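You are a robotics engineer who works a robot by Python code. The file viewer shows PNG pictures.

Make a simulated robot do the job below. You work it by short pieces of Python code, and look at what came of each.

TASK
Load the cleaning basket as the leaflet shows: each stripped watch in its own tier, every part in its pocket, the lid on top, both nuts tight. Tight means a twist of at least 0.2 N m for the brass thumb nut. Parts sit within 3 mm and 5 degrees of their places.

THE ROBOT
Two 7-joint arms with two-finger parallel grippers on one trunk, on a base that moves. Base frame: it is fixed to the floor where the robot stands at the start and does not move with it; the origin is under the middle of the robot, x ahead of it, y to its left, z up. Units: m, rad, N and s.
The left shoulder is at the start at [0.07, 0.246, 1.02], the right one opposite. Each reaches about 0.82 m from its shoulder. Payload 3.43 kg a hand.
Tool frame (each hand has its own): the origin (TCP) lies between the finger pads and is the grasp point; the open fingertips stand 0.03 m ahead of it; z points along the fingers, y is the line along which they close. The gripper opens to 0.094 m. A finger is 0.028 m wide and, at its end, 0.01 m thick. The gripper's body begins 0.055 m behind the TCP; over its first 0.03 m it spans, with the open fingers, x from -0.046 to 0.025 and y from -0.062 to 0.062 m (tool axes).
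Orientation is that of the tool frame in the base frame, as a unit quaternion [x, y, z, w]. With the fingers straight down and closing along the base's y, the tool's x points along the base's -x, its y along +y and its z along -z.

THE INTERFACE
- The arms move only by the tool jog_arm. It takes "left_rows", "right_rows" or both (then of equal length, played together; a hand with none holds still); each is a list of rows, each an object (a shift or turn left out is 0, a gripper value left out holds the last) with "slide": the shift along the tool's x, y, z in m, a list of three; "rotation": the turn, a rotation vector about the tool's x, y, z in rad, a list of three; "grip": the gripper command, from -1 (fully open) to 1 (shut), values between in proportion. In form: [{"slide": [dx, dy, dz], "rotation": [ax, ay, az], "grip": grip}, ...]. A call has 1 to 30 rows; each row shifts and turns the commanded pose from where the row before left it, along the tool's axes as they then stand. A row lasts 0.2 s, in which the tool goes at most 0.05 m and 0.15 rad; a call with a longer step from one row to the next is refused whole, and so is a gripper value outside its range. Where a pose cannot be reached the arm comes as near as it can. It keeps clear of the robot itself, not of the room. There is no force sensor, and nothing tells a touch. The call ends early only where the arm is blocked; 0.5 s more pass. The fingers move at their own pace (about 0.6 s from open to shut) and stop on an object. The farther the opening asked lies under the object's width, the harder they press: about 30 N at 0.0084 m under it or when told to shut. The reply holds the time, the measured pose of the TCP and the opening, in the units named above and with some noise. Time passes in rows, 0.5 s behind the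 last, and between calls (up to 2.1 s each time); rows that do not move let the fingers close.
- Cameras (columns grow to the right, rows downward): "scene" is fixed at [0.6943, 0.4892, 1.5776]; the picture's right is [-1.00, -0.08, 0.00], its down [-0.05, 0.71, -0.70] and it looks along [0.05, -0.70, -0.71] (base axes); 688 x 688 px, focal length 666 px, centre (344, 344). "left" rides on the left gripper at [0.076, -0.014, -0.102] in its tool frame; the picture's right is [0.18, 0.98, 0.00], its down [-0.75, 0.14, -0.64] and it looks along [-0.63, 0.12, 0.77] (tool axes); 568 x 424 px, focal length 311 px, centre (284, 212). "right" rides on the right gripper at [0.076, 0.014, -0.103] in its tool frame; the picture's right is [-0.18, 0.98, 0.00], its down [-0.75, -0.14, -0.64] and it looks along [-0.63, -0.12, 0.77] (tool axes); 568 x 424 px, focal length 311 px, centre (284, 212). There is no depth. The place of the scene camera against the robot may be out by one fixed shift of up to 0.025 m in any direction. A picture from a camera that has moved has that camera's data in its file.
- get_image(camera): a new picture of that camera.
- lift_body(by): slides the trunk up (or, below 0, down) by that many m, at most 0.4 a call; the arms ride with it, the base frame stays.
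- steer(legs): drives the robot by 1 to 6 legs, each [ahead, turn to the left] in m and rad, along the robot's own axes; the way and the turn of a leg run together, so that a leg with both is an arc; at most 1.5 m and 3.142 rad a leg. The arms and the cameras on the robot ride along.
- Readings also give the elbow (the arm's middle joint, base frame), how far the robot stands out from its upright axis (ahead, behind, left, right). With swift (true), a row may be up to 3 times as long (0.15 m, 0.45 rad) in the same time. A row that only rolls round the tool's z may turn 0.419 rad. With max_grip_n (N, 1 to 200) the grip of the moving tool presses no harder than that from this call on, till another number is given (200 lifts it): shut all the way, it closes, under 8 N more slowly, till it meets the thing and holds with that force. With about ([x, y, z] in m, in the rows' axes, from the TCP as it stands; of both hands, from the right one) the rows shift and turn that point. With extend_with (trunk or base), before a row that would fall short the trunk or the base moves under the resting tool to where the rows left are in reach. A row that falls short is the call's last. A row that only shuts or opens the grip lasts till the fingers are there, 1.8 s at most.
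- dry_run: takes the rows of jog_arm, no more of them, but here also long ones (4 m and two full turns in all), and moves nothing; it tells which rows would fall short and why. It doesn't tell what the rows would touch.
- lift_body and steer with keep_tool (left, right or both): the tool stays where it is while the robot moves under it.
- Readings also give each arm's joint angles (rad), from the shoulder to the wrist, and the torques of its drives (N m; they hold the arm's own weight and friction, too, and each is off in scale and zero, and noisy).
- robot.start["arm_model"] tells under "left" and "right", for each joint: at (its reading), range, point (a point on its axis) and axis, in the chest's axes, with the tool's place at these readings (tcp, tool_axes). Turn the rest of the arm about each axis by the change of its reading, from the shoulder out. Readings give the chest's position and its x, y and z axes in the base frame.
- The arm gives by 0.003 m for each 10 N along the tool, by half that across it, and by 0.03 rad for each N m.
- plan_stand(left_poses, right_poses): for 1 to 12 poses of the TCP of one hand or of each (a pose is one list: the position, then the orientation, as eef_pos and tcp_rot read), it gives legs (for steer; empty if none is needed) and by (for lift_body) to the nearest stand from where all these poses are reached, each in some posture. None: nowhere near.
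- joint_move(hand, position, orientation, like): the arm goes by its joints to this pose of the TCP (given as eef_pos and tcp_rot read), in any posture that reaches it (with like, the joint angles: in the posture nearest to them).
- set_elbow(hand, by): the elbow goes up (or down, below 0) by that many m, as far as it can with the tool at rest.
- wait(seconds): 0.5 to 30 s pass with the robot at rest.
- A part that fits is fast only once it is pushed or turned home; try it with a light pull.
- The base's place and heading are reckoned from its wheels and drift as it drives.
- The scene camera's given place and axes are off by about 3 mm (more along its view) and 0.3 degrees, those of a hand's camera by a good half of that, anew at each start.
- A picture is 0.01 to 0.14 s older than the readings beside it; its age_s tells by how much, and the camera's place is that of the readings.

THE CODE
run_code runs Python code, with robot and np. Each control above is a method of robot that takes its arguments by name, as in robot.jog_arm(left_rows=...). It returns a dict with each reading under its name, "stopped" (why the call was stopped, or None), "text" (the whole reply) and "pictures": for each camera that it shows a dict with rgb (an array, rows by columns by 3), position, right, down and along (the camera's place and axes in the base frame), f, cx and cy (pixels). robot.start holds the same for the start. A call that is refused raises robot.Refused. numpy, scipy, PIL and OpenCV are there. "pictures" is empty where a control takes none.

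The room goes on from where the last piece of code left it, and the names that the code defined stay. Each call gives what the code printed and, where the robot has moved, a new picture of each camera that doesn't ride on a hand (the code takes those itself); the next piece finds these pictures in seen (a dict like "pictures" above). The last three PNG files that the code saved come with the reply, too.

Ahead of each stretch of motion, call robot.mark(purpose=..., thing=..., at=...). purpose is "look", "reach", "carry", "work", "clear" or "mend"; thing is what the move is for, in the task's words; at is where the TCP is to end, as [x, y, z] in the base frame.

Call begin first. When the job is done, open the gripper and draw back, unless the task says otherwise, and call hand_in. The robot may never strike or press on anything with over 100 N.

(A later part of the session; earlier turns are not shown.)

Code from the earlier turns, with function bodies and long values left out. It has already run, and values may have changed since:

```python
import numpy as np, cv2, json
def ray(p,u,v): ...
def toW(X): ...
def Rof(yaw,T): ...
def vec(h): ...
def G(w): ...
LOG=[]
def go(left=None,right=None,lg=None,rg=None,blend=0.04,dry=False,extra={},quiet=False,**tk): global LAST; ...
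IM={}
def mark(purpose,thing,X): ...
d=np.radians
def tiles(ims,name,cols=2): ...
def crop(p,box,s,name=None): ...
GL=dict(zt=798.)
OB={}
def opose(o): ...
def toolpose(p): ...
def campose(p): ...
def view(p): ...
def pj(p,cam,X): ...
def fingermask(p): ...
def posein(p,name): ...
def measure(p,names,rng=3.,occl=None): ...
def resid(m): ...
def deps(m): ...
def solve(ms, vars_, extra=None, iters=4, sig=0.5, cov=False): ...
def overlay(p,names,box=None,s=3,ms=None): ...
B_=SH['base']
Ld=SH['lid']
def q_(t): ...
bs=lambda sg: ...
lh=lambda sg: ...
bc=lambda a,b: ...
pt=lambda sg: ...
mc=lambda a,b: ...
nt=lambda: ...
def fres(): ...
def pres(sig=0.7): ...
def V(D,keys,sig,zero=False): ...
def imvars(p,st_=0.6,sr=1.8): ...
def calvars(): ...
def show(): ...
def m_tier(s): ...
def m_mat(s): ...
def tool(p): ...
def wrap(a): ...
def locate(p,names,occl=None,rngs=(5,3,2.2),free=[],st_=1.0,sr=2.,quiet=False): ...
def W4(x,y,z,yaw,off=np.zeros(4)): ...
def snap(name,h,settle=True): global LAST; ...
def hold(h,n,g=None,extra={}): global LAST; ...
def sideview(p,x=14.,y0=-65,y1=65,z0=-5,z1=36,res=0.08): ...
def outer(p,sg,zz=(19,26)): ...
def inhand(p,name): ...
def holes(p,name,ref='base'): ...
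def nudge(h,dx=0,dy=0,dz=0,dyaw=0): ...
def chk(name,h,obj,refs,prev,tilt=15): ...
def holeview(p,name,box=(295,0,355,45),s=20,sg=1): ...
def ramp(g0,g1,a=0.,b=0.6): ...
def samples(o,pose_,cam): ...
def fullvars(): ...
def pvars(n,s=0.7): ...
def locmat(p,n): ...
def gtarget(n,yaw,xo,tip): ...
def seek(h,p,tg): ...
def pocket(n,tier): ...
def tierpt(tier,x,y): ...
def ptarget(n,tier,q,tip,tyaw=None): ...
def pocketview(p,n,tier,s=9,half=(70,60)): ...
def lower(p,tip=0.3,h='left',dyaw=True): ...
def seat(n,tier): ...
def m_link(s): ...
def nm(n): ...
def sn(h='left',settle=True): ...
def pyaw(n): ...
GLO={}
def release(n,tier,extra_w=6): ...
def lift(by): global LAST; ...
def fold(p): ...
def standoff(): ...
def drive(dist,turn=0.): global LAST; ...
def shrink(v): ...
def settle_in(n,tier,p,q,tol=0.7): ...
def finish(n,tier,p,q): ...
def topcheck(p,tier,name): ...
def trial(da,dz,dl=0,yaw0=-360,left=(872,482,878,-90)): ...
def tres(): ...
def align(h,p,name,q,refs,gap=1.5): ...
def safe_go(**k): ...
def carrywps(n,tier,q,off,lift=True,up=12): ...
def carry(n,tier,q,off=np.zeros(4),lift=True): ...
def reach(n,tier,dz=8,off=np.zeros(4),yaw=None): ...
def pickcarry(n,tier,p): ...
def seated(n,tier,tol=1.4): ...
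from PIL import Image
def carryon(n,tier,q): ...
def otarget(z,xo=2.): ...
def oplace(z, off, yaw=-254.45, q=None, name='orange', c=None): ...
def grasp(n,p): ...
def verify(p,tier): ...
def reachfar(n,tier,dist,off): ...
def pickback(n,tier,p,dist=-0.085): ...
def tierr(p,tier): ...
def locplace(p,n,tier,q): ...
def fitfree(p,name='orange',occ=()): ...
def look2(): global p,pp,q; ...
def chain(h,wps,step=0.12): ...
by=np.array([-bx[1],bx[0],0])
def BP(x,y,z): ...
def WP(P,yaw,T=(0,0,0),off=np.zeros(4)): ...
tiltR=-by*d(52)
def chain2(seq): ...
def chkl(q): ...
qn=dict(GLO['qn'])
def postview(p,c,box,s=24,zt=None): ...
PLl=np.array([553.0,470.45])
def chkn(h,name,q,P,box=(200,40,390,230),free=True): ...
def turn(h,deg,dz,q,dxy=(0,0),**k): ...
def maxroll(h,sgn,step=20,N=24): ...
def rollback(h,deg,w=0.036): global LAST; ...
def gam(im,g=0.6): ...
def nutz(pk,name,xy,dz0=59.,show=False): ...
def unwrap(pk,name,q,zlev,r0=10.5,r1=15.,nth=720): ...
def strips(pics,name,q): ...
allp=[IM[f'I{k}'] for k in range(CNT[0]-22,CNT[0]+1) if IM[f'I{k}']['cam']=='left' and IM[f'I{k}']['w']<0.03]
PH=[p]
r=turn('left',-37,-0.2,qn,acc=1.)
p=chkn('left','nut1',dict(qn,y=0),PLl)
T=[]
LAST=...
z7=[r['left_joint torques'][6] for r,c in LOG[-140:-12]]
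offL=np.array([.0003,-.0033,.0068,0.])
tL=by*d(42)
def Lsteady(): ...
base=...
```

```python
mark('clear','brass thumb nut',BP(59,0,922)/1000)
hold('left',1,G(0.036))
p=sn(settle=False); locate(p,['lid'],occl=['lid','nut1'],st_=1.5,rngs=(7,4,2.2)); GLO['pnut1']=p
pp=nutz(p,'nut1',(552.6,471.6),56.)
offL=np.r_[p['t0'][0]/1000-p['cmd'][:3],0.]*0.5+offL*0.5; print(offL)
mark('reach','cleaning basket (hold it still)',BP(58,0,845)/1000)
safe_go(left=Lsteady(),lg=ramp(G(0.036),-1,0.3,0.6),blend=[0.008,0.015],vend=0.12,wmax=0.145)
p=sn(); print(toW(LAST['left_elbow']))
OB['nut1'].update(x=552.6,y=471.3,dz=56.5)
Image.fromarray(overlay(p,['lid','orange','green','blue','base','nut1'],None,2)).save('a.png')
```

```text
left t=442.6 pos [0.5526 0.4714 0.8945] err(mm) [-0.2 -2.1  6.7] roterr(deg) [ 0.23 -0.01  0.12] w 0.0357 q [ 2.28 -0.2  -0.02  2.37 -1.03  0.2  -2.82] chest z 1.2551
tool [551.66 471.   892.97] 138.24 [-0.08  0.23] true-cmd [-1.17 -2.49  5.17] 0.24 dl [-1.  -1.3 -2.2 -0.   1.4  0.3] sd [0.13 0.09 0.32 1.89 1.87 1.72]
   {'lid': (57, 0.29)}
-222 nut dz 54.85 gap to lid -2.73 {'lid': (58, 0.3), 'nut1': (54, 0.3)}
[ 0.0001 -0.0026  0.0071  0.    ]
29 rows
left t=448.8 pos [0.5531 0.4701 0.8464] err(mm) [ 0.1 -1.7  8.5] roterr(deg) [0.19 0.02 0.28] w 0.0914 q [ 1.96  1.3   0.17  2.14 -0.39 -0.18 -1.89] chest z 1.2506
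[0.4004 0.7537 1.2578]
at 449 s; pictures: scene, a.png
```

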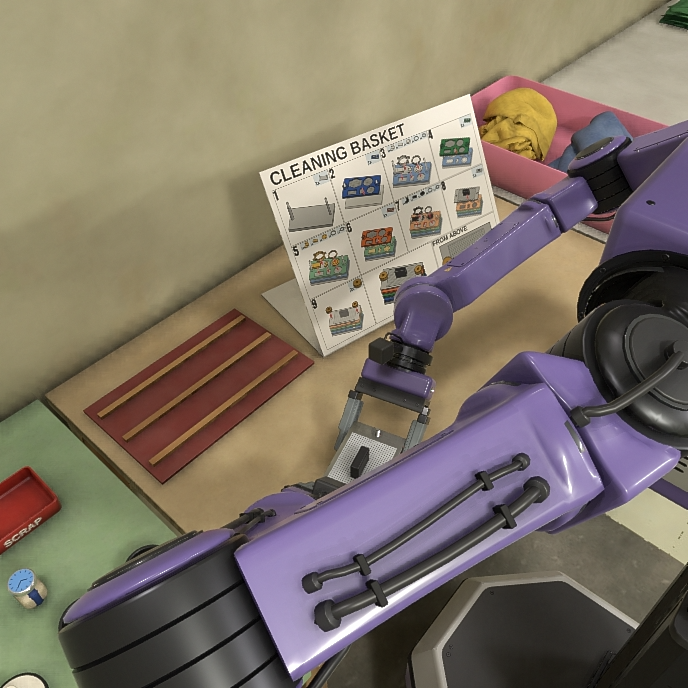

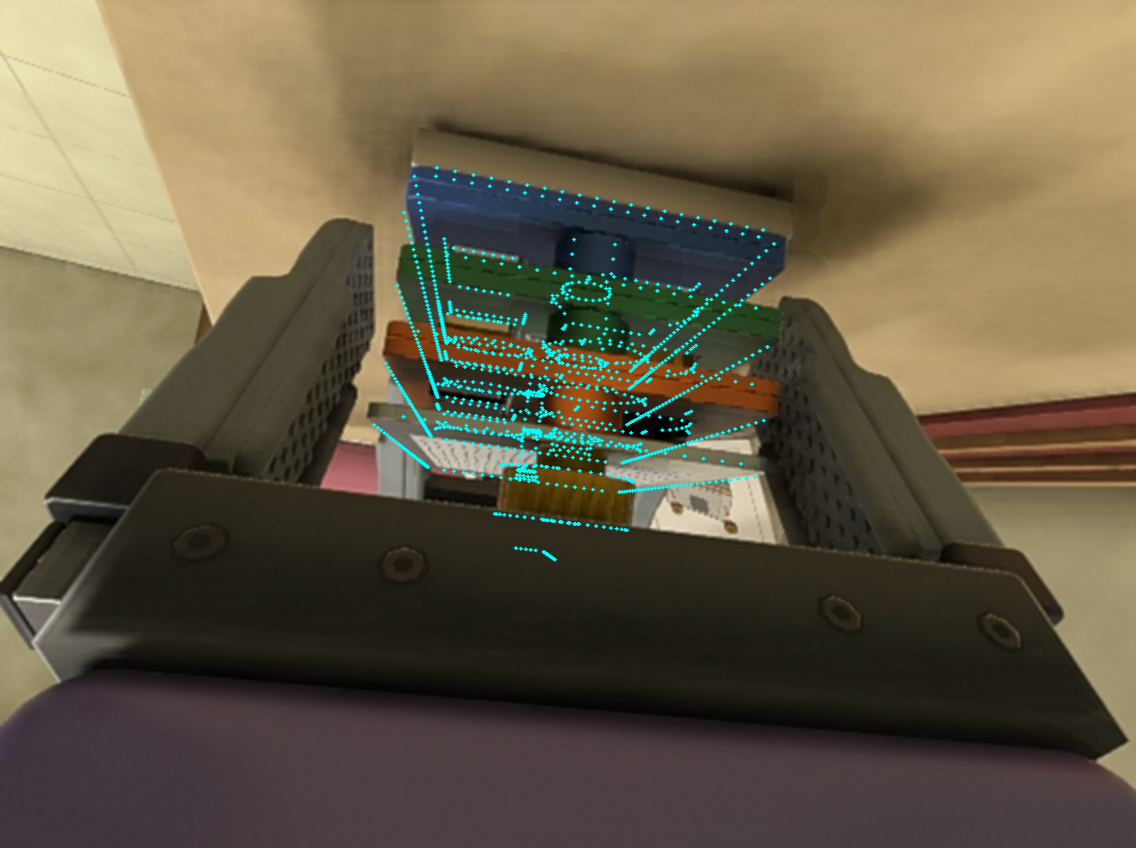

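```python
im=Image.fromarray(gam(crop(p,(170,50,420,280),5),0.65)).rotate(180+10,resample=Image.BICUBIC); im.save('a.png')
v=view(p); tb,Rb=opose(OB['base'])
def onplane(u,x=68.):
    o,dd=ray(v,*u); ol=Rb.T@(o-tb); dl=Rb.T@dd; return (ol+dl*(x-ol[0])/dl[0]).round(1)
for nm_,u in dict(lidL=(184,204),lidR=(381.5,230),orL=(193,161),orR=(389.5,190.5),grL=(200,122),grR=(390,154),blL=(205.5,84),blR=(393,119),baL=(209,64),baR=(395,101)).items(): print(nm_,onplane(u))
t,R=toolpose(p); print('tcp in basket',(Rb.T@(t-tb)).round(2),(Rb.T@R).round(3))
```

```text
lidL [68.  37.8 55.3]
lidR [ 68.  -36.4  54.6]
orL [68.  37.3 39.3]
orR [ 68.  -38.5  38.6]
grL [68.  37.2 24.2]
grR [ 68.  -37.6  23.7]
blL [68.  37.6  9. ]
blR [ 68.  -37.8   8.7]
baL [68.  37.6  0.7]
baR [ 68.  -38.1   0.8]
tcp in basket [60.24  0.19 45.06] [[ 0.744  0.008 -0.668]
 [ 0.006 -1.    -0.005]
 [-0.668 -0.001 -0.744]]
at 449 s; pictures: a.png
```

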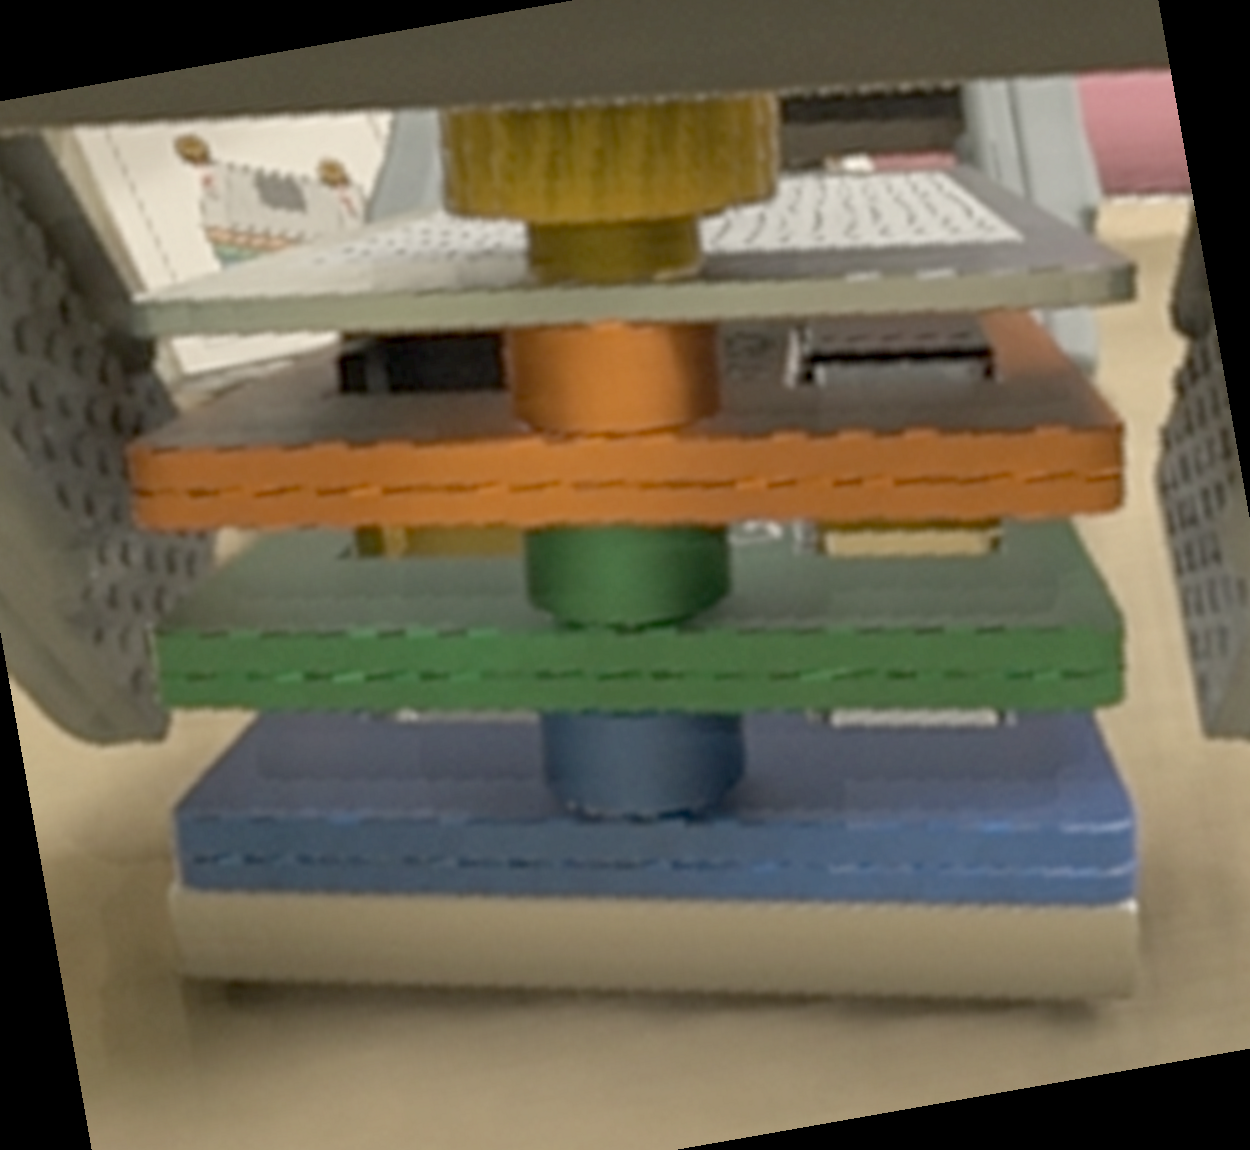

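```python
hold('left',1,1.,dict(max_grip_n=20))
mark('clear','cleaning basket',BP(-105,0,880)/1000)
hold('right',1,-1.)
o=OB['nut2']; offR=np.array([-.0008,-.0028,.0012,.001])
mark('reach','brass thumb nut',np.array([o['x'],o['y'],834])/1000)
wps=[WP(BP(-108,0,882),-74.45,tiltR*.85,offR),WP([o['x']+8,o['y']+25,885],-15,(0,0,0),offR),WP([o['x'],o['y'],872],-10,(0,0,0),offR),WP([o['x'],o['y'],842],-10,(0,0,0),offR)]
safe_go(right=wps,rg=ramp(-1,G(0.042),0.3,0.7),blend=[0.03,0.015,0.01],vend=0.12)
p=sn('right'); locate(p,['nut2'],free=V(o,'xy',3),st_=0.6,rngs=(8,5,3,2.2)); print(o,inhand(p,'nut2'))
Image.fromarray(overlay(p,['nut2'],(200,70,380,230),5,p['ms'])).save('a.png')
pl=sn('left',False); Image.fromarray(gam(crop(pl,(170,50,420,280),4),0.65)).rotate(188,resample=Image.BICUBIC).save('b.png')
```

```text
left t=454.5 pos [0.5534 0.4703 0.8462] err(mm) [ 0.3 -1.5  8.3] roterr(deg) [0.13 0.15 0.22] w 0.0809 q [ 1.96  1.3   0.17  2.14 -0.39 -0.18 -1.89] chest z 1.2506
right t=455.4 pos [0.5848 0.3562 0.8426] err(mm) [-0.6 -3.5  2.8] roterr(deg) [ 0.46 -0.17  0.08] w 0.0939 q [ 0.84  0.36  1.54  1.57  1.45  0.7  -1.18] chest z 1.2506
21 rows
right t=460.2 pos [0.5128 0.0768 0.8413] err(mm) [-3.  -2.8  0.5] roterr(deg) [-0.03  0.11 -0.06] w 0.042 q [ 1.5   0.76  0.8   2.29  0.59  1.2  -1.55] chest z 1.2567
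tool [514.03  76.99 841.9 ] -10.16 [-0.05  0.05] true-cmd [-1.72 -2.6   1.1 ] -0.1 dl [ 0.1 -0.   0.1 -0.  -0.   0. ] sd [0.59 0.59 0.54 2.   2.   2.   0.69 0.61]
   {'nut2': (50, 0.25)}
{'kind': 'nut', 'x': 512.9212369968255, 'y': 76.85935415692539, 'yaw': 0.0, 'on': 'table'} {'x': np.float64(1.0275433568850594), 'y': np.float64(-0.353895502016552), 'z': np.float64(41.47875390129622), 'yaw': -169.83930766338526, 'rx': 0.0, 'ry': 0.0}
at 462 s; pictures: scene, a.png, b.png
```

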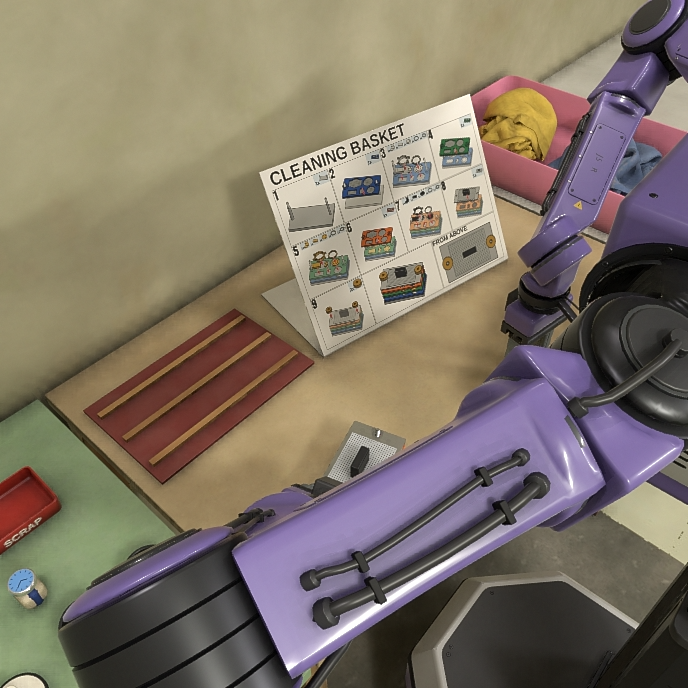

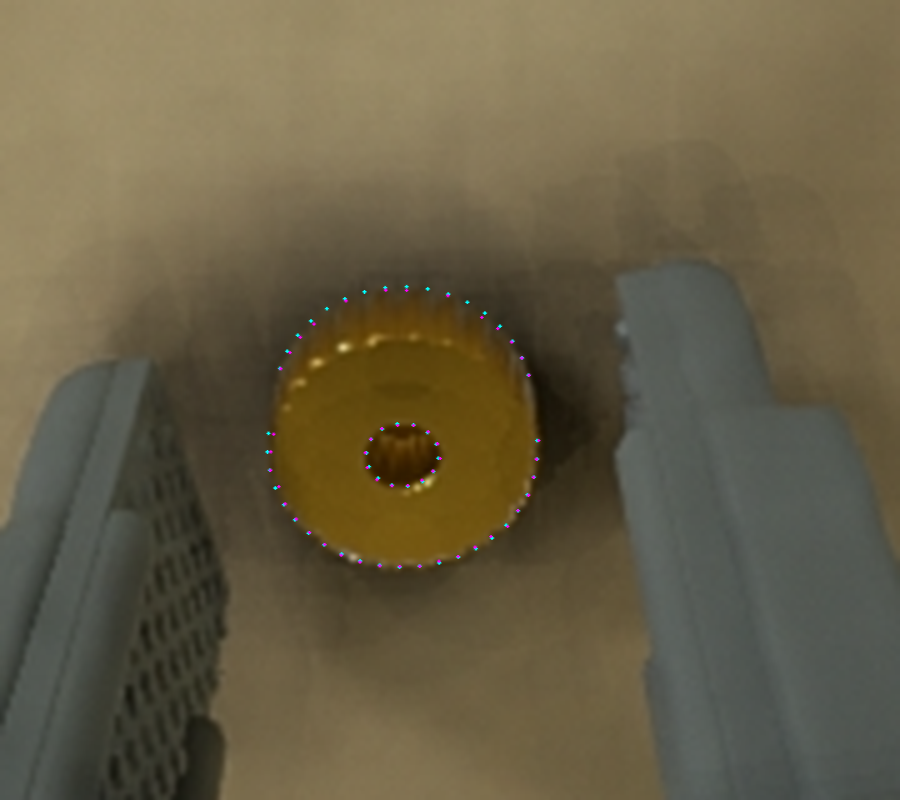

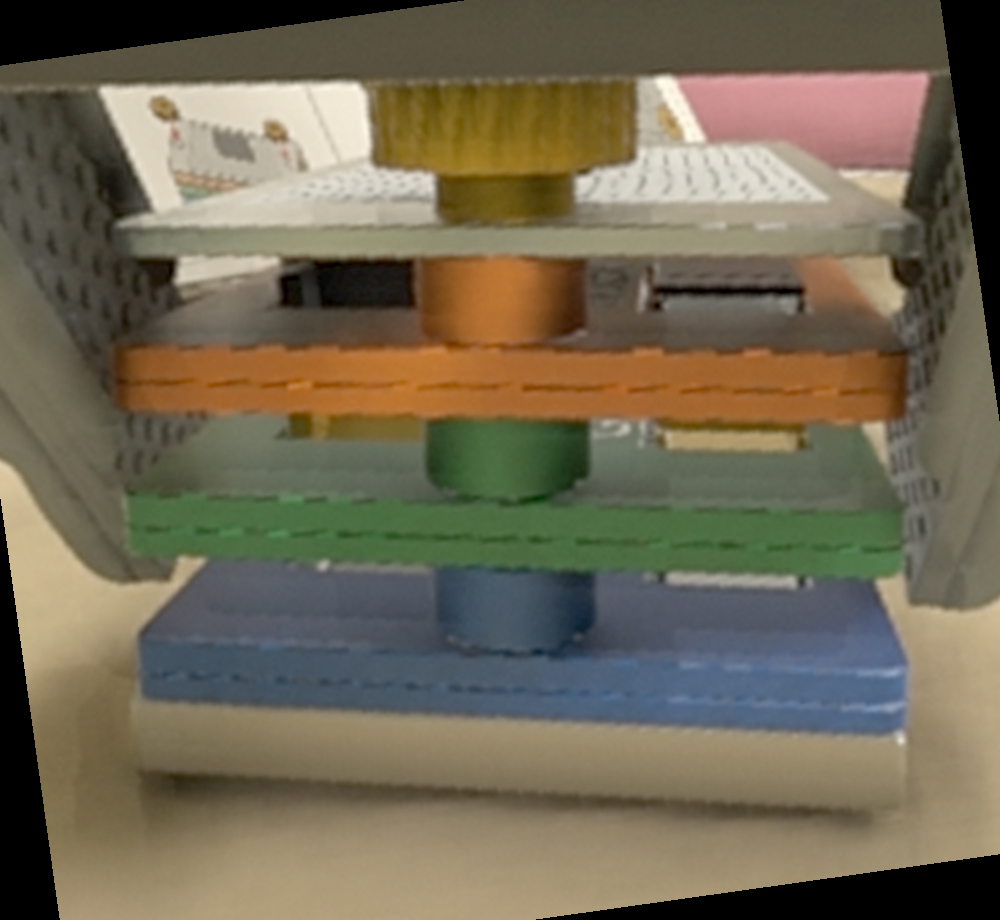

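```python
print(vec('right'),vec('left'),LAST['right_width'],LAST['left_width'])
p=sn('right',0)
Image.fromarray(p['rgb']).resize((1136,848)).save('a.png')
```

```text
[ 0.5157  0.0796  0.8408 -0.1755  0.      0.      0.    ] [ 0.553   0.4718  0.8379 -1.2994 -0.7062 -0.1965  0.    ] 0.042 0.0809
at 464 s; pictures: a.png
```

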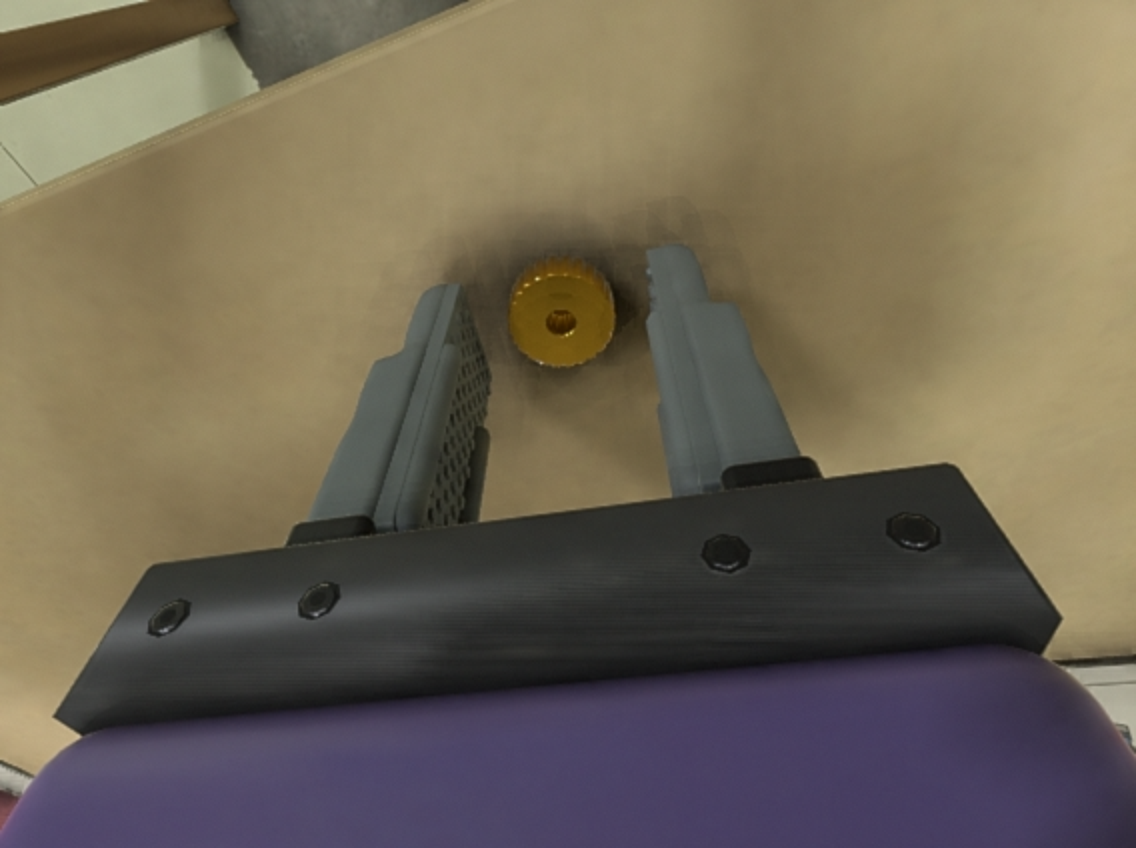

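```python
o=OB['nut2']
p['dl'].update(x=offR[0]*1000,y=offR[1]*1000,z=offR[2]*1000)
locate(p,['nut2'],st_=2.5,rngs=(7,4,2.2))
print(inhand(p,'nut2'))
Image.fromarray(overlay(p,['nut2'],(230,100,340,210),7,p['ms'])).save('a.png')
```

```text
tool [513.8   77.03 842.27] -10.16 [-0.05  0.05] true-cmd [-1.94 -2.56  1.47] -0.1 dl [-0.1 -0.   0.5  0.   0.  -0. ] sd [0.68 0.26 1.08 2.   2.   2.  ]
   {'nut2': (54, 0.29)}
{'x': np.float64(0.7935026142080797), 'y': np.float64(-0.3541550817225232), 'z': np.float64(41.846247238124384), 'yaw': -169.8380989000987, 'rx': 0.0, 'ry': 0.0}
at 464 s; pictures: a.png
```

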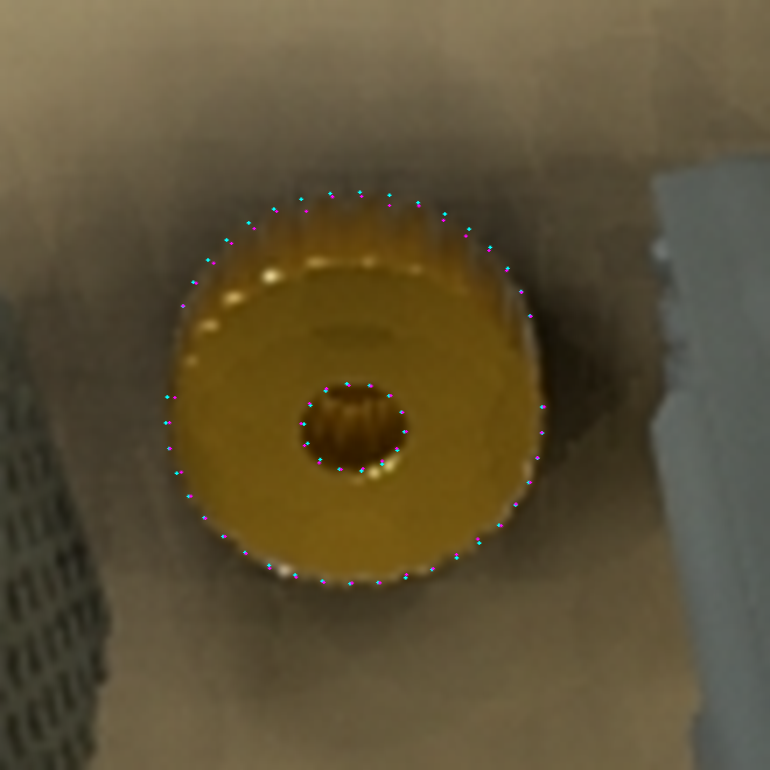

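```python
go(right=[seek('right',p,np.array([o['x'],o['y'],835.3,-10.16]))],acc=0.08)
hold('right',1,1.,dict(max_grip_n=20))
p=sn('right',0)
p['dl'].update(x=offR[0]*1000,y=offR[1]*1000,z=offR[2]*1000) if False else None
locate(p,['nut2'],st_=2.5,rngs=(7,4,2.2))
qn2=inhand(p,'nut2'); print(qn2, LAST['right_width'], np.round(LAST['right_joint torques'],2)); print(qn)
Image.fromarray(overlay(p,['nut2'],(230,100,340,210),7,p['ms'])).save('a.png')
```

```text
3 rows
right t=466.4 pos [0.5135 0.0777 0.8347] err(mm) [-1.4 -1.7  0.9] roterr(deg) [ 0.11  0.03 -0.21] w 0.042 q [ 1.48  0.75  0.79  2.27  0.58  1.19 -1.54] chest z 1.2566
right t=467.6 pos [0.5136 0.0778 0.8343] err(mm) [-1.3 -1.7  0.5] roterr(deg) [0.09 0.14 0.04] w 0.0248 q [ 1.48  0.75  0.79  2.27  0.58  1.19 -1.55] chest z 1.2566
tool [512.8   76.97 835.89] -9.92 [-0.08  0.08] true-cmd [-2.07 -2.44  2.07] 0.14 dl [-0.9 -1.1  1.3 -0.  -0.  -0. ] sd [0.76 0.39 1.23 2.   2.   2.  ]
   {'nut2': (37, 0.29)}
{'x': np.float64(-0.20012337085864823), 'y': np.float64(-0.13025622397182685), 'z': np.float64(35.46667644718747), 'yaw': -170.08197931301007, 'rx': 0.0, 'ry': 0.0} 0.0248 [15.77  0.42  3.17  1.96  0.16 -0.05  0.02]
{'x': 0.1, 'y': -0.3, 'z': 38.299690667263185, 'yaw': 159.933592126587, 'rx': 0.0, 'ry': 0.0}
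at 468 s; pictures: scene, a.png
```

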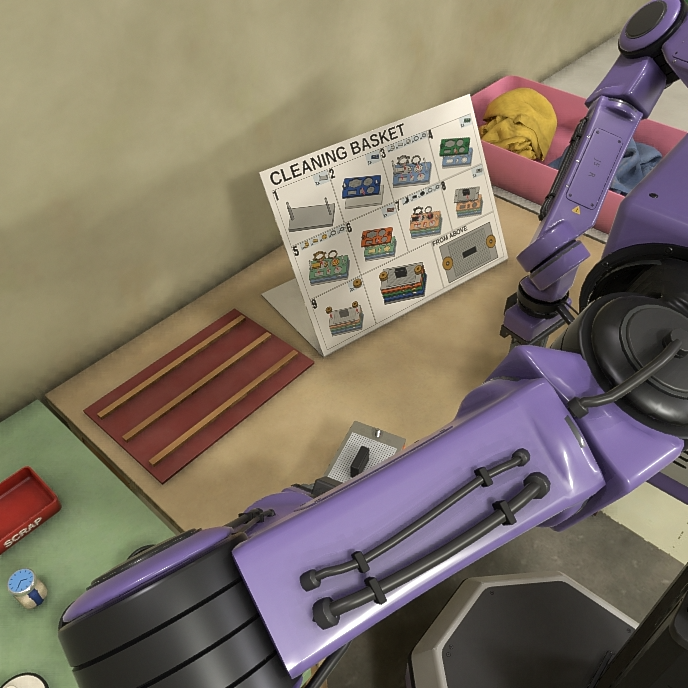

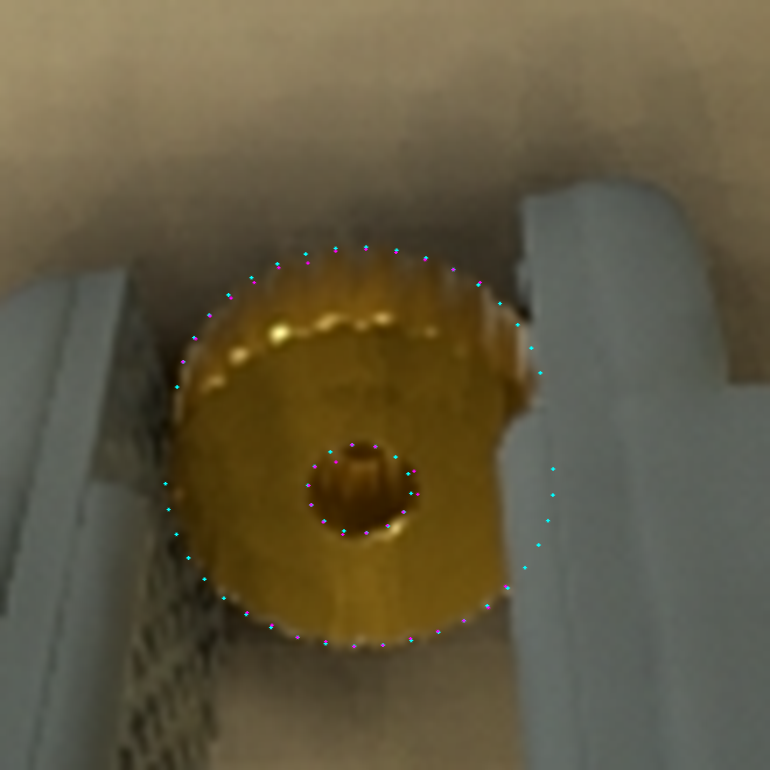

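```python
qn=dict(qn2); qn['z']=35.2
P2=np.array([584.8,357.8])
c=vec('right')
for y0,y1 in((70,-260),(80,-260),(60,-275),(70,-270)):
    wps=[[c[0],c[1],0.900,c[3]],W4(540,150,925,10,offR),W4(P2[0],P2[1],929,y0,offR),W4(P2[0],P2[1],897,y0,offR),W4(P2[0],P2[1],895,y1,offR)]
    chain2([('right',w) for w in wps])
print(robot.start['arm_model']['right'])
```

```text
6 [0, 1, 2, 3, 4, 4] every row is in reach
7 [0, 1, 2, 3, 4, 4, 4] right hand would fall short: row 3, 4 (row 3: joint 7 at its end (1 is at the shoulder); short by 0.021 m and 0.105 rad; another posture of the arm reaches the last pose; with extend_with the robot looks for a place from which the rows are in reach)
7 [0, 1, 2, 3, 4, 4, 4] every row is in reach
7 [0, 1, 2, 3, 4, 4, 4] every row is in reach
{'at': [2.67437, 0.66794, 1.05941, 1.82317, 1.738, 2.02371, -2.85292], 'range': [[-1.15192, 2.96706], [-0.40143, 2.56563], [-2.56563, 2.56563], [0.03491, 2.51327], [-2.86234, 2.86234], [-2.86234, 2.86234], [-3.00197, 3.00197]], 'point': [[0.0699, -0.177, 0.0001], [0.0699, -0.2463, 0.0001], [0.1006, -0.3001, 0.061], [0.1924, -0.4053, 0.2108], [0.2686, -0.3305, 0.2413], [0.3984, -0.1445, 0.2592], [0.3984, -0.1445, 0.2042]], 'axis': [[0.0, -1.0, 0.0], [0.8929, 0.0, -0.4503], [0.3536, -0.6194, 0.701], [-0.6422, 0.3842, 0.6633], [0.5703, 0.8177, 0.0785], [-0.2447, 0.8304, -0.5005], [0.0011, -0.0001, -1.0]], 'slides': [False, False, False, False, False, False, False], 'tcp': [0.3986, -0.1445, 0.0692], 'tool_axes': [[-1.0, 0.0015, -0.0011], [0.0015, 1.0, -0.0001], [0.0011, -0.0001, -1.0]]}
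at 470 s; pictures: scene
```

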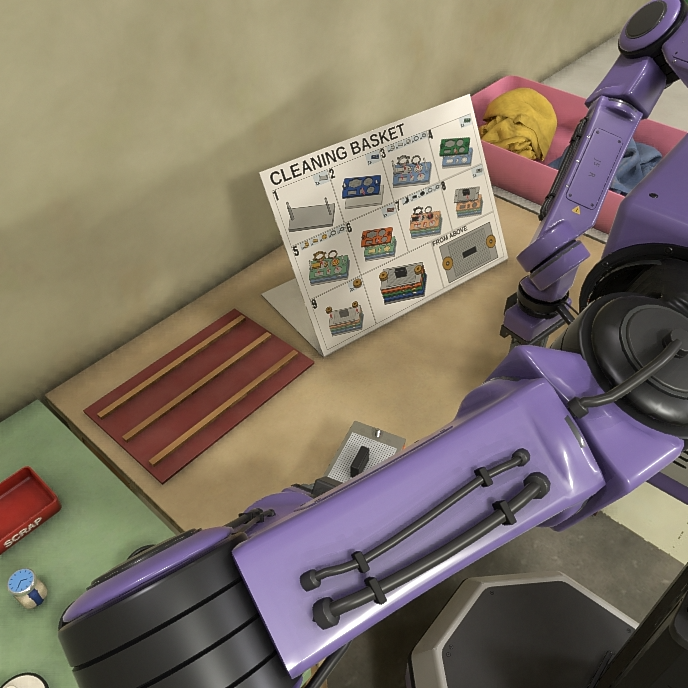

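```python
c=vec('right'); y0=65
mark('carry','brass thumb nut',np.array([P2[0],P2[1],896.5])/1000)
go(right=[[c[0],c[1],0.895,c[3]],W4(540,170,925,15,offR),oplace(922,offR,y0,qn,c=P2)])
p=chkn('right','nut2',qn,P2,box=(190,20,400,230))
print(OB['lid'])
Image.fromarray(p['rgb']).resize((1136,848)).save('b.png')
```

```text
14 rows
right t=473.7 pos [0.5839 0.3591 0.924 ] err(mm) [-1.5 -1.4  3.2] roterr(deg) [ 0.16  0.02 -0.2 ] w 0.0248 q [ 1.64 -0.16  1.12  1.58  1.27  1.31 -2.92] chest z 1.2535
tool [584.26 359.94 923.69] 64.8 [0.12 0.13] true-cmd [-1.14 -0.53  2.89] -0.14 dl [0.9 1.  0.  0.7 0.3 0.3] sd [0.17 0.21 0.46 1.92 1.96 1.5  0.12 0.15]
   {'lid': (79, 0.23), 'nut2': (37, 0.43)}
   inhand -0.14 0.09 nut bottom - post tip [-0.49  2.39 19.86] torques [20.09  2.43  5.32 -1.31  0.07  0.02  0.09]
{'kind': 'lid', 'x': 568.766146826227, 'y': 414.4377041805043, 'yaw': 105.7164764872755, 'on': 'stack', 'dz': 54.55202132721532}
at 475 s; pictures: scene, a.png, b.png
```

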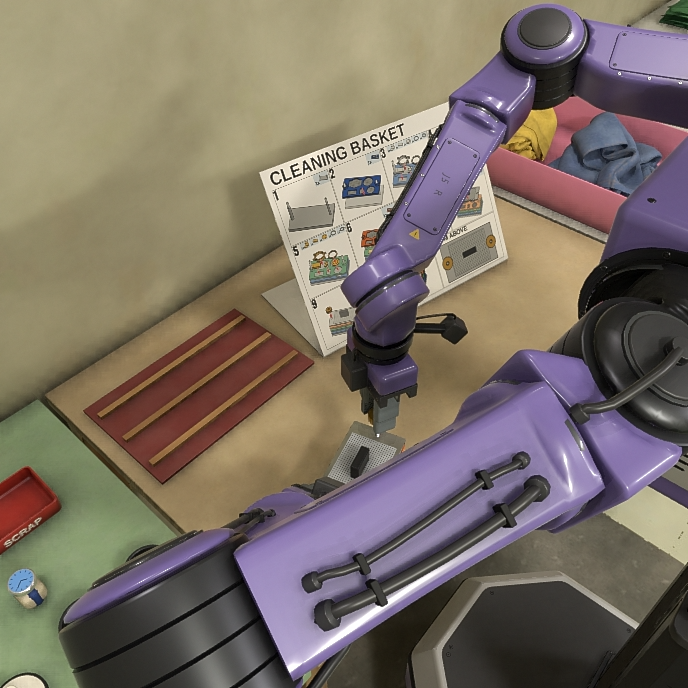

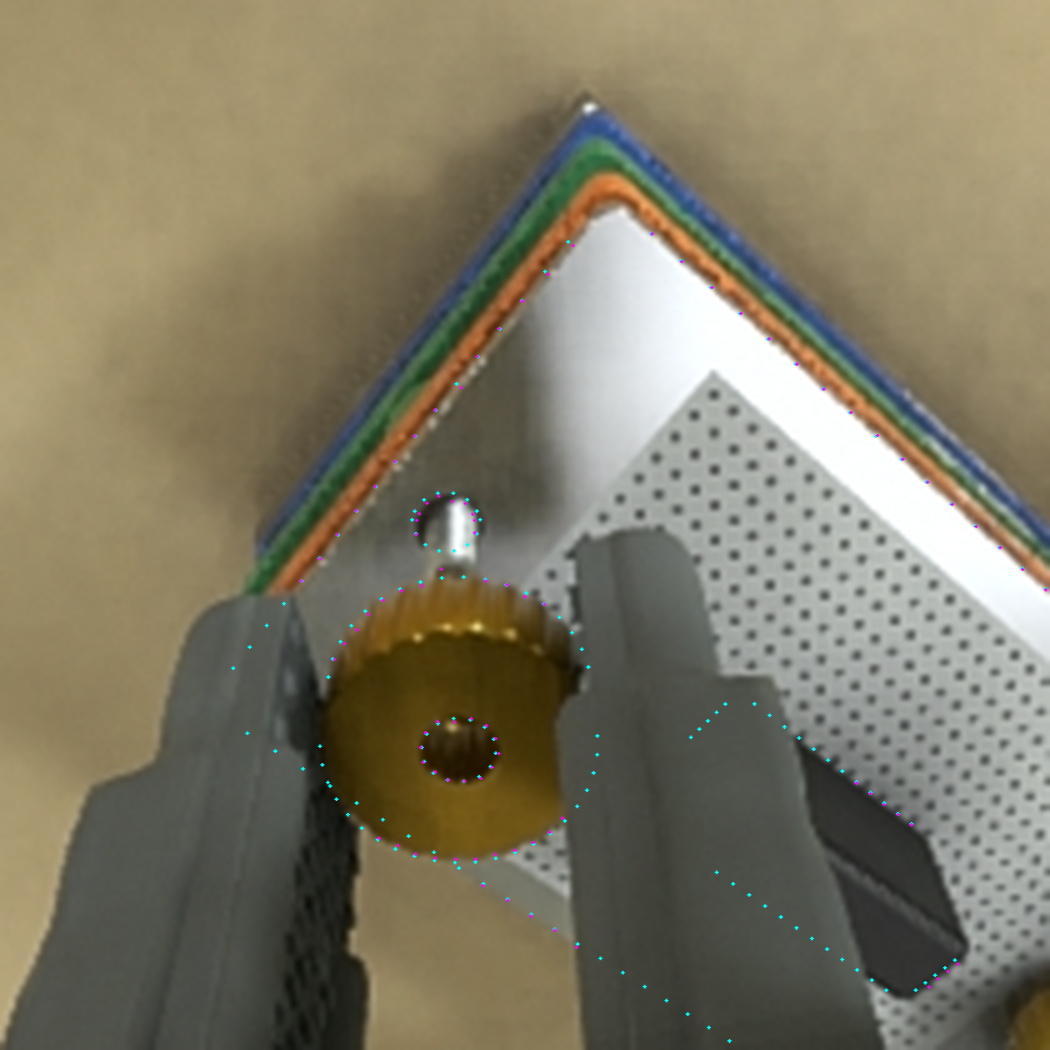

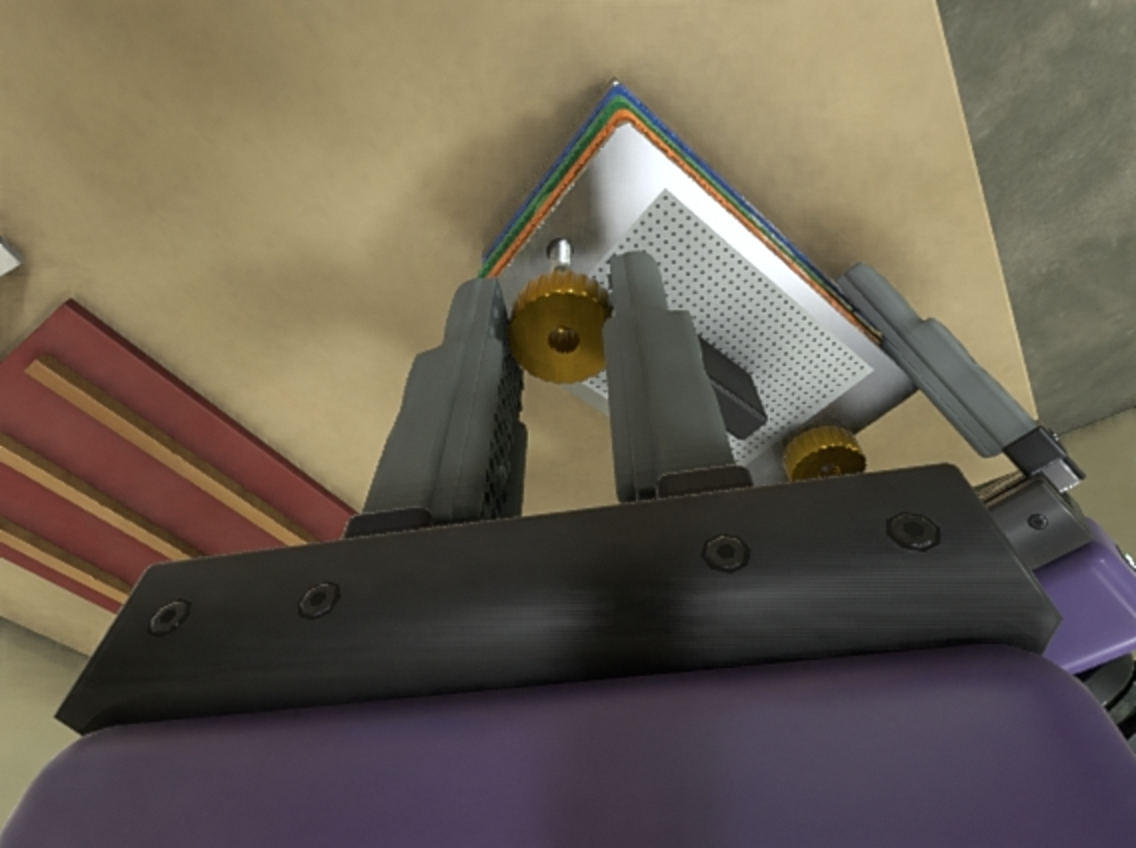

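```python
a=postview(p,P2,(265,110,297,145),s=28)
Image.fromarray(a).save('a.png')
pl=sn('left',0)
Image.fromarray(gam(crop(pl,(170,20,420,280),4),0.65)).rotate(188).save('b.png')
print(GL['zt'],B_, Ld)
```

```text
800.426854707895 {'L': 135.34040052497656, 'W': 75.32745842409625, 't': 7.781303084819593, 'rB': 4.310504239095817, 'rS': 2.8201572297086206, 'hs': 46, 'h': 68.20259870591133} {'L': 135.25471004224786, 'W': 74.92363342662172, 't': 3.025645616340947, 'r': 3.922535127550022, 'hx': 17.375487491234757, 'hy': 5.363039378164819, 'hh': 26.71827021404043}
at 477 s; pictures: a.png, b.png
```

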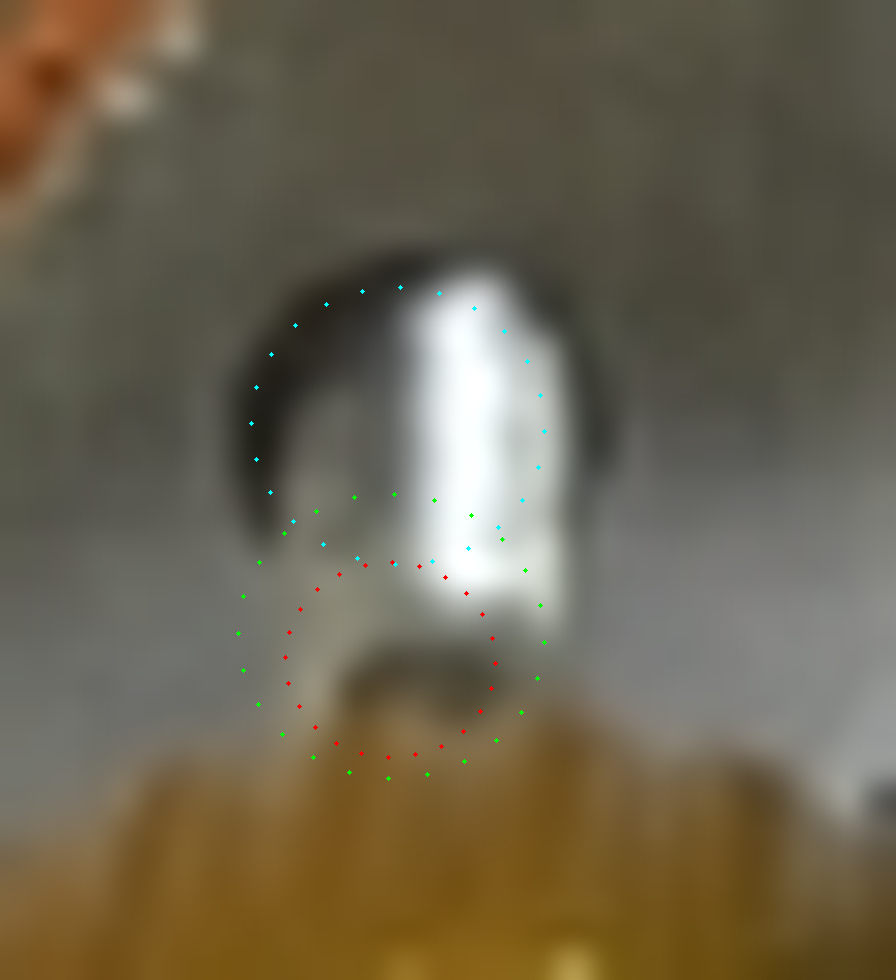

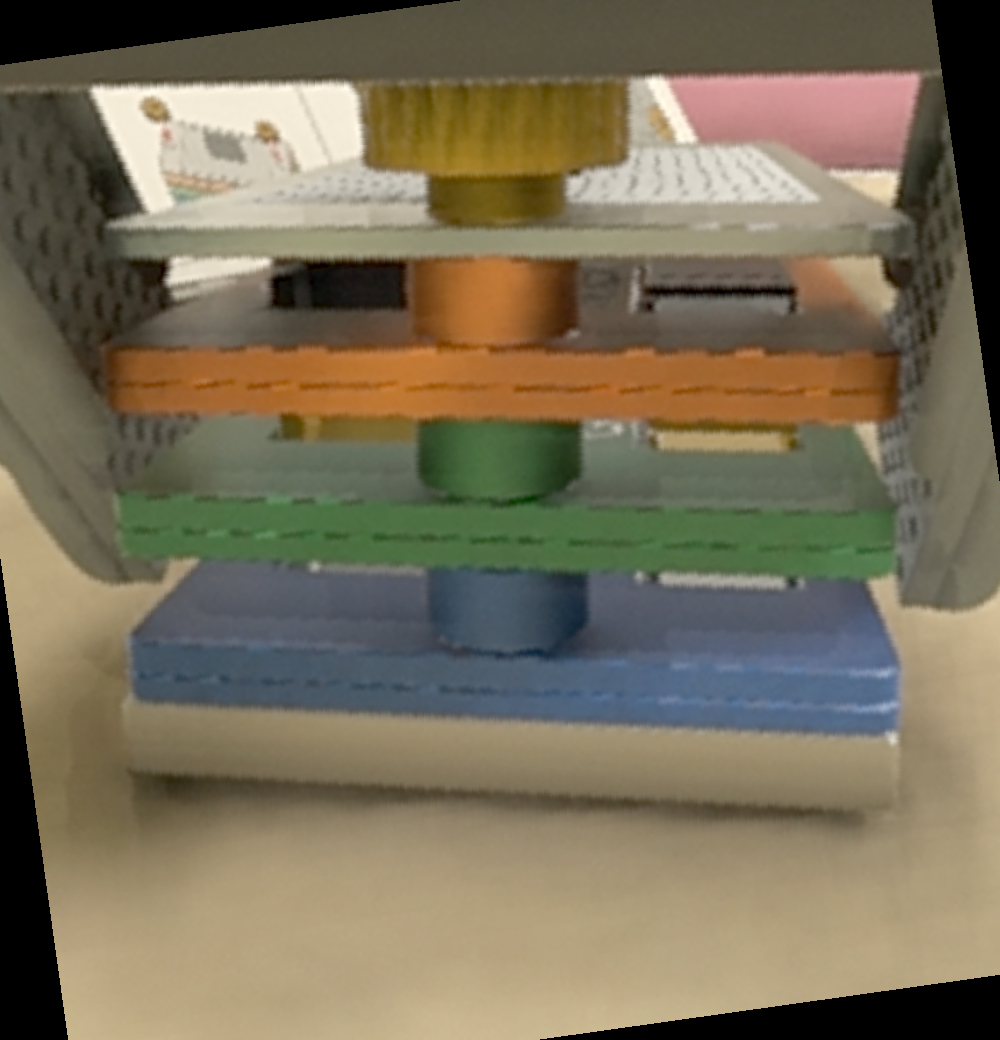

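```python
ks=list(IM.keys())[-70:]
tip=np.r_[P2,868.6]
for k in ks:
    q=IM[k]
    if q['cam']=='scene' or 'dl' not in q: continue
    cam=campose(q); u=pj(q,cam,tip); dist=np.linalg.norm(tip-cam[0])
    if 0<u[0]<568 and 0<u[1]<300 and dist<300: print(k,q['cam'],q['read']['time'],u.round(),round(dist),'ms' in q,cam[0].round(),np.round(np.degrees(q['cmd'][3])))
```

```text
I195 left 287.5 [297. 295.] 200 True [506. 502. 984.] -75.0
I202 left 300.7 [236. 284.] 192 True [544. 506. 984.] -75.0
I203 left 302.0 [239. 284.] 191 True [543. 505. 983.] -75.0
I204 left 303.2 [239. 287.] 192 True [544. 507. 982.] -75.0
I205 left 303.7 [239. 287.] 191 True [544. 506. 982.] -75.0
I212 right 324.6 [303. 232.] 201 True [ 561.  494. 1014.] -75.0
I213 right 325.8 [300. 231.] 198 True [ 563.  492. 1012.] -74.0
I214 right 329.0 [300. 242.] 191 True [ 563.  492. 1002.] -74.0
I215 right 331.8 [302. 252.] 187 True [562. 493. 996.] -74.0
I216 right 333.9 [301. 245.] 189 True [ 563.  492. 1000.] -74.0
I217 right 337.1 [272. 173.] 104 True [608. 327. 965.] -75.0
I218 right 338.7 [269. 174.] 103 True [608. 328. 965.] -75.0
I219 left 345.2 [222. 257.] 245 True [ 505.  524. 1029.] 300.0
I220 left 347.1 [216. 283.] 232 True [ 504.  526. 1006.] 300.0
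I221 left 349.4 [229. 288.] 230 True [ 507.  527. 1004.] 296.0
I222 left 352.1 [226. 292.] 228 True [ 508.  528. 1000.] 296.0
I223 left 354.5 [225. 296.] 227 True [508. 529. 997.] 296.0
I224 left 356.9 [225. 298.] 226 True [508. 529. 996.] 296.0
I225 left 360.5 [484. 225.] 205 True [611. 516. 997.] 206.0
I227 left 369.3 [125. 255.] 210 True [484. 492. 995.] -29.0
I228 left 373.3 [415. 274.] 220 True [587. 536. 996.] -129.0
I235 left 410.5 [136. 266.] 215 False [485. 500. 995.] -34.0
I236 left 413.9 [399. 287.] 222 False [581. 541. 994.] -124.0
I239 right 417.4 [270. 175.] 104 False [608. 328. 965.] -75.0
I243 left 429.2 [ 81. 222.] 203 False [479. 475. 995.] -14.0
I244 left 429.7 [ 80. 222.] 201 True [480. 475. 994.] -14.0
I246 left 435.3 [469. 244.] 210 False [606. 524. 994.] -148.0
I247 left 435.8 [469. 244.] 208 True [607. 523. 994.] -148.0
I248 left 436.3 [471. 243.] 209 False [606. 524. 994.] -148.0
I249 left 437.9 [564. 123.] 182 False [627. 482. 995.] -185.0
I250 left 438.4 [564. 122.] 181 True [627. 481. 994.] -185.0
I254 left 449.3 [261. 254.] 239 False [505. 583. 871.] -74.0
I256 left 460.8 [261. 252.] 239 False [506. 583. 871.] -74.0
I259 right 474.3 [279. 134.] 175 True [ 538.  298. 1026.] 65.0
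I260 left 474.3 [261. 253.] 239 False [506. 583. 871.] -74.0
at 477 s; pictures: none, as the robot has not moved
```

```python
ims=[]
for k in ['I221','I225','I228','I244','I247','I259']:
    q=IM[k]; u=pj(q,campose(q),np.r_[P2,863]).round().astype(int); box=(u[0]-16,u[1]-16,u[0]+16,u[1]+16)
    ims.append(postview(q,P2,box,s=14))
Image.fromarray(np.vstack([np.hstack(ims[:3]),np.hstack(ims[3:])])).save('a.png')
```

```text
at 477 s; pictures: a.png
```

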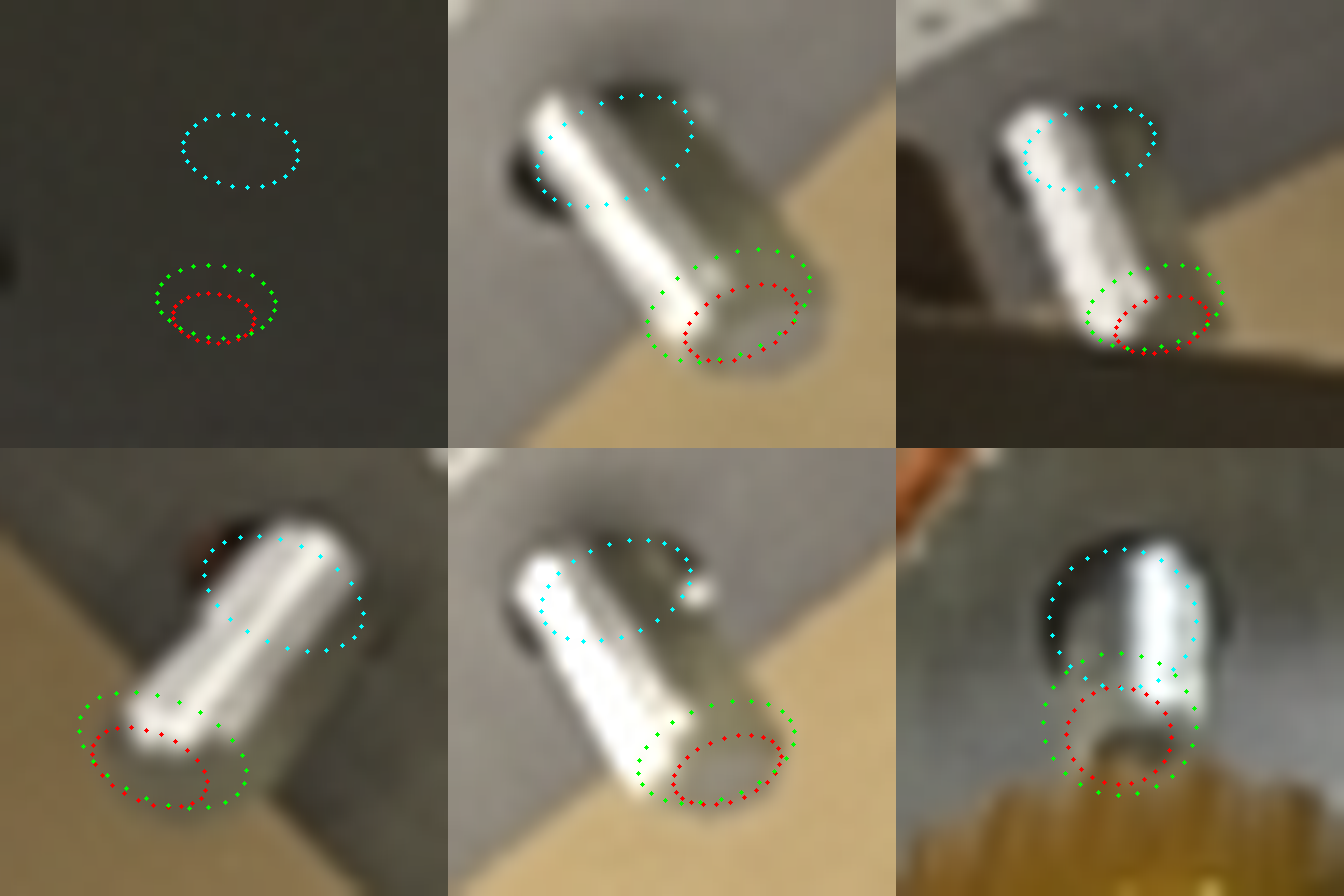

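```python
cam=campose(p); rgt=cam[1][:2,0]/np.linalg.norm(cam[1][:2,0]); dn=np.array([np.cos(d(65)),np.sin(d(65))])
P2b=P2+0.55*rgt+0.2*dn; print(P2b,rgt)
t,R=posein(p,'nut2'); e=t-np.r_[P2b,868.6]; print(e)
go(right=[nudge('right',-e[0],-e[1],-(e[2]-3.0))],acc=0.08)
robot.wait(seconds=0.5)
p=chkn('right','nut2',qn,P2b,box=(190,20,400,230))
```

```text
[584.4386 358.3032] [-0.8108  0.5853]
[-0.124   1.8891 19.8864]
5 rows
right t=479.9 pos [0.5831 0.3565 0.9065] err(mm) [-2.4 -2.1  2.6] roterr(deg) [ 0.09 -0.07 -0.2 ] w 0.0248 q [ 1.6  -0.16  1.1   1.56  1.25  1.29 -2.92] chest z 1.2535
tool [584.61 357.97 906.97] 64.78 [0.11 0.12] true-cmd [-0.91 -0.62  3.05] -0.16 dl [1.2 1.1 0.5 0.2 0.1 0.3] sd [0.15 0.31 0.45 1.97 1.98 1.55 0.11 0.15]
   {'lid': (65, 0.17), 'nut2': (38, 0.24)}
   inhand 0.01 0.04 nut bottom - post tip [ 0.2  -0.26  3.14] torques [19.96  1.46  5.26 -1.18  0.05  0.01  0.06]
at 481 s; pictures: scene, a.png
```

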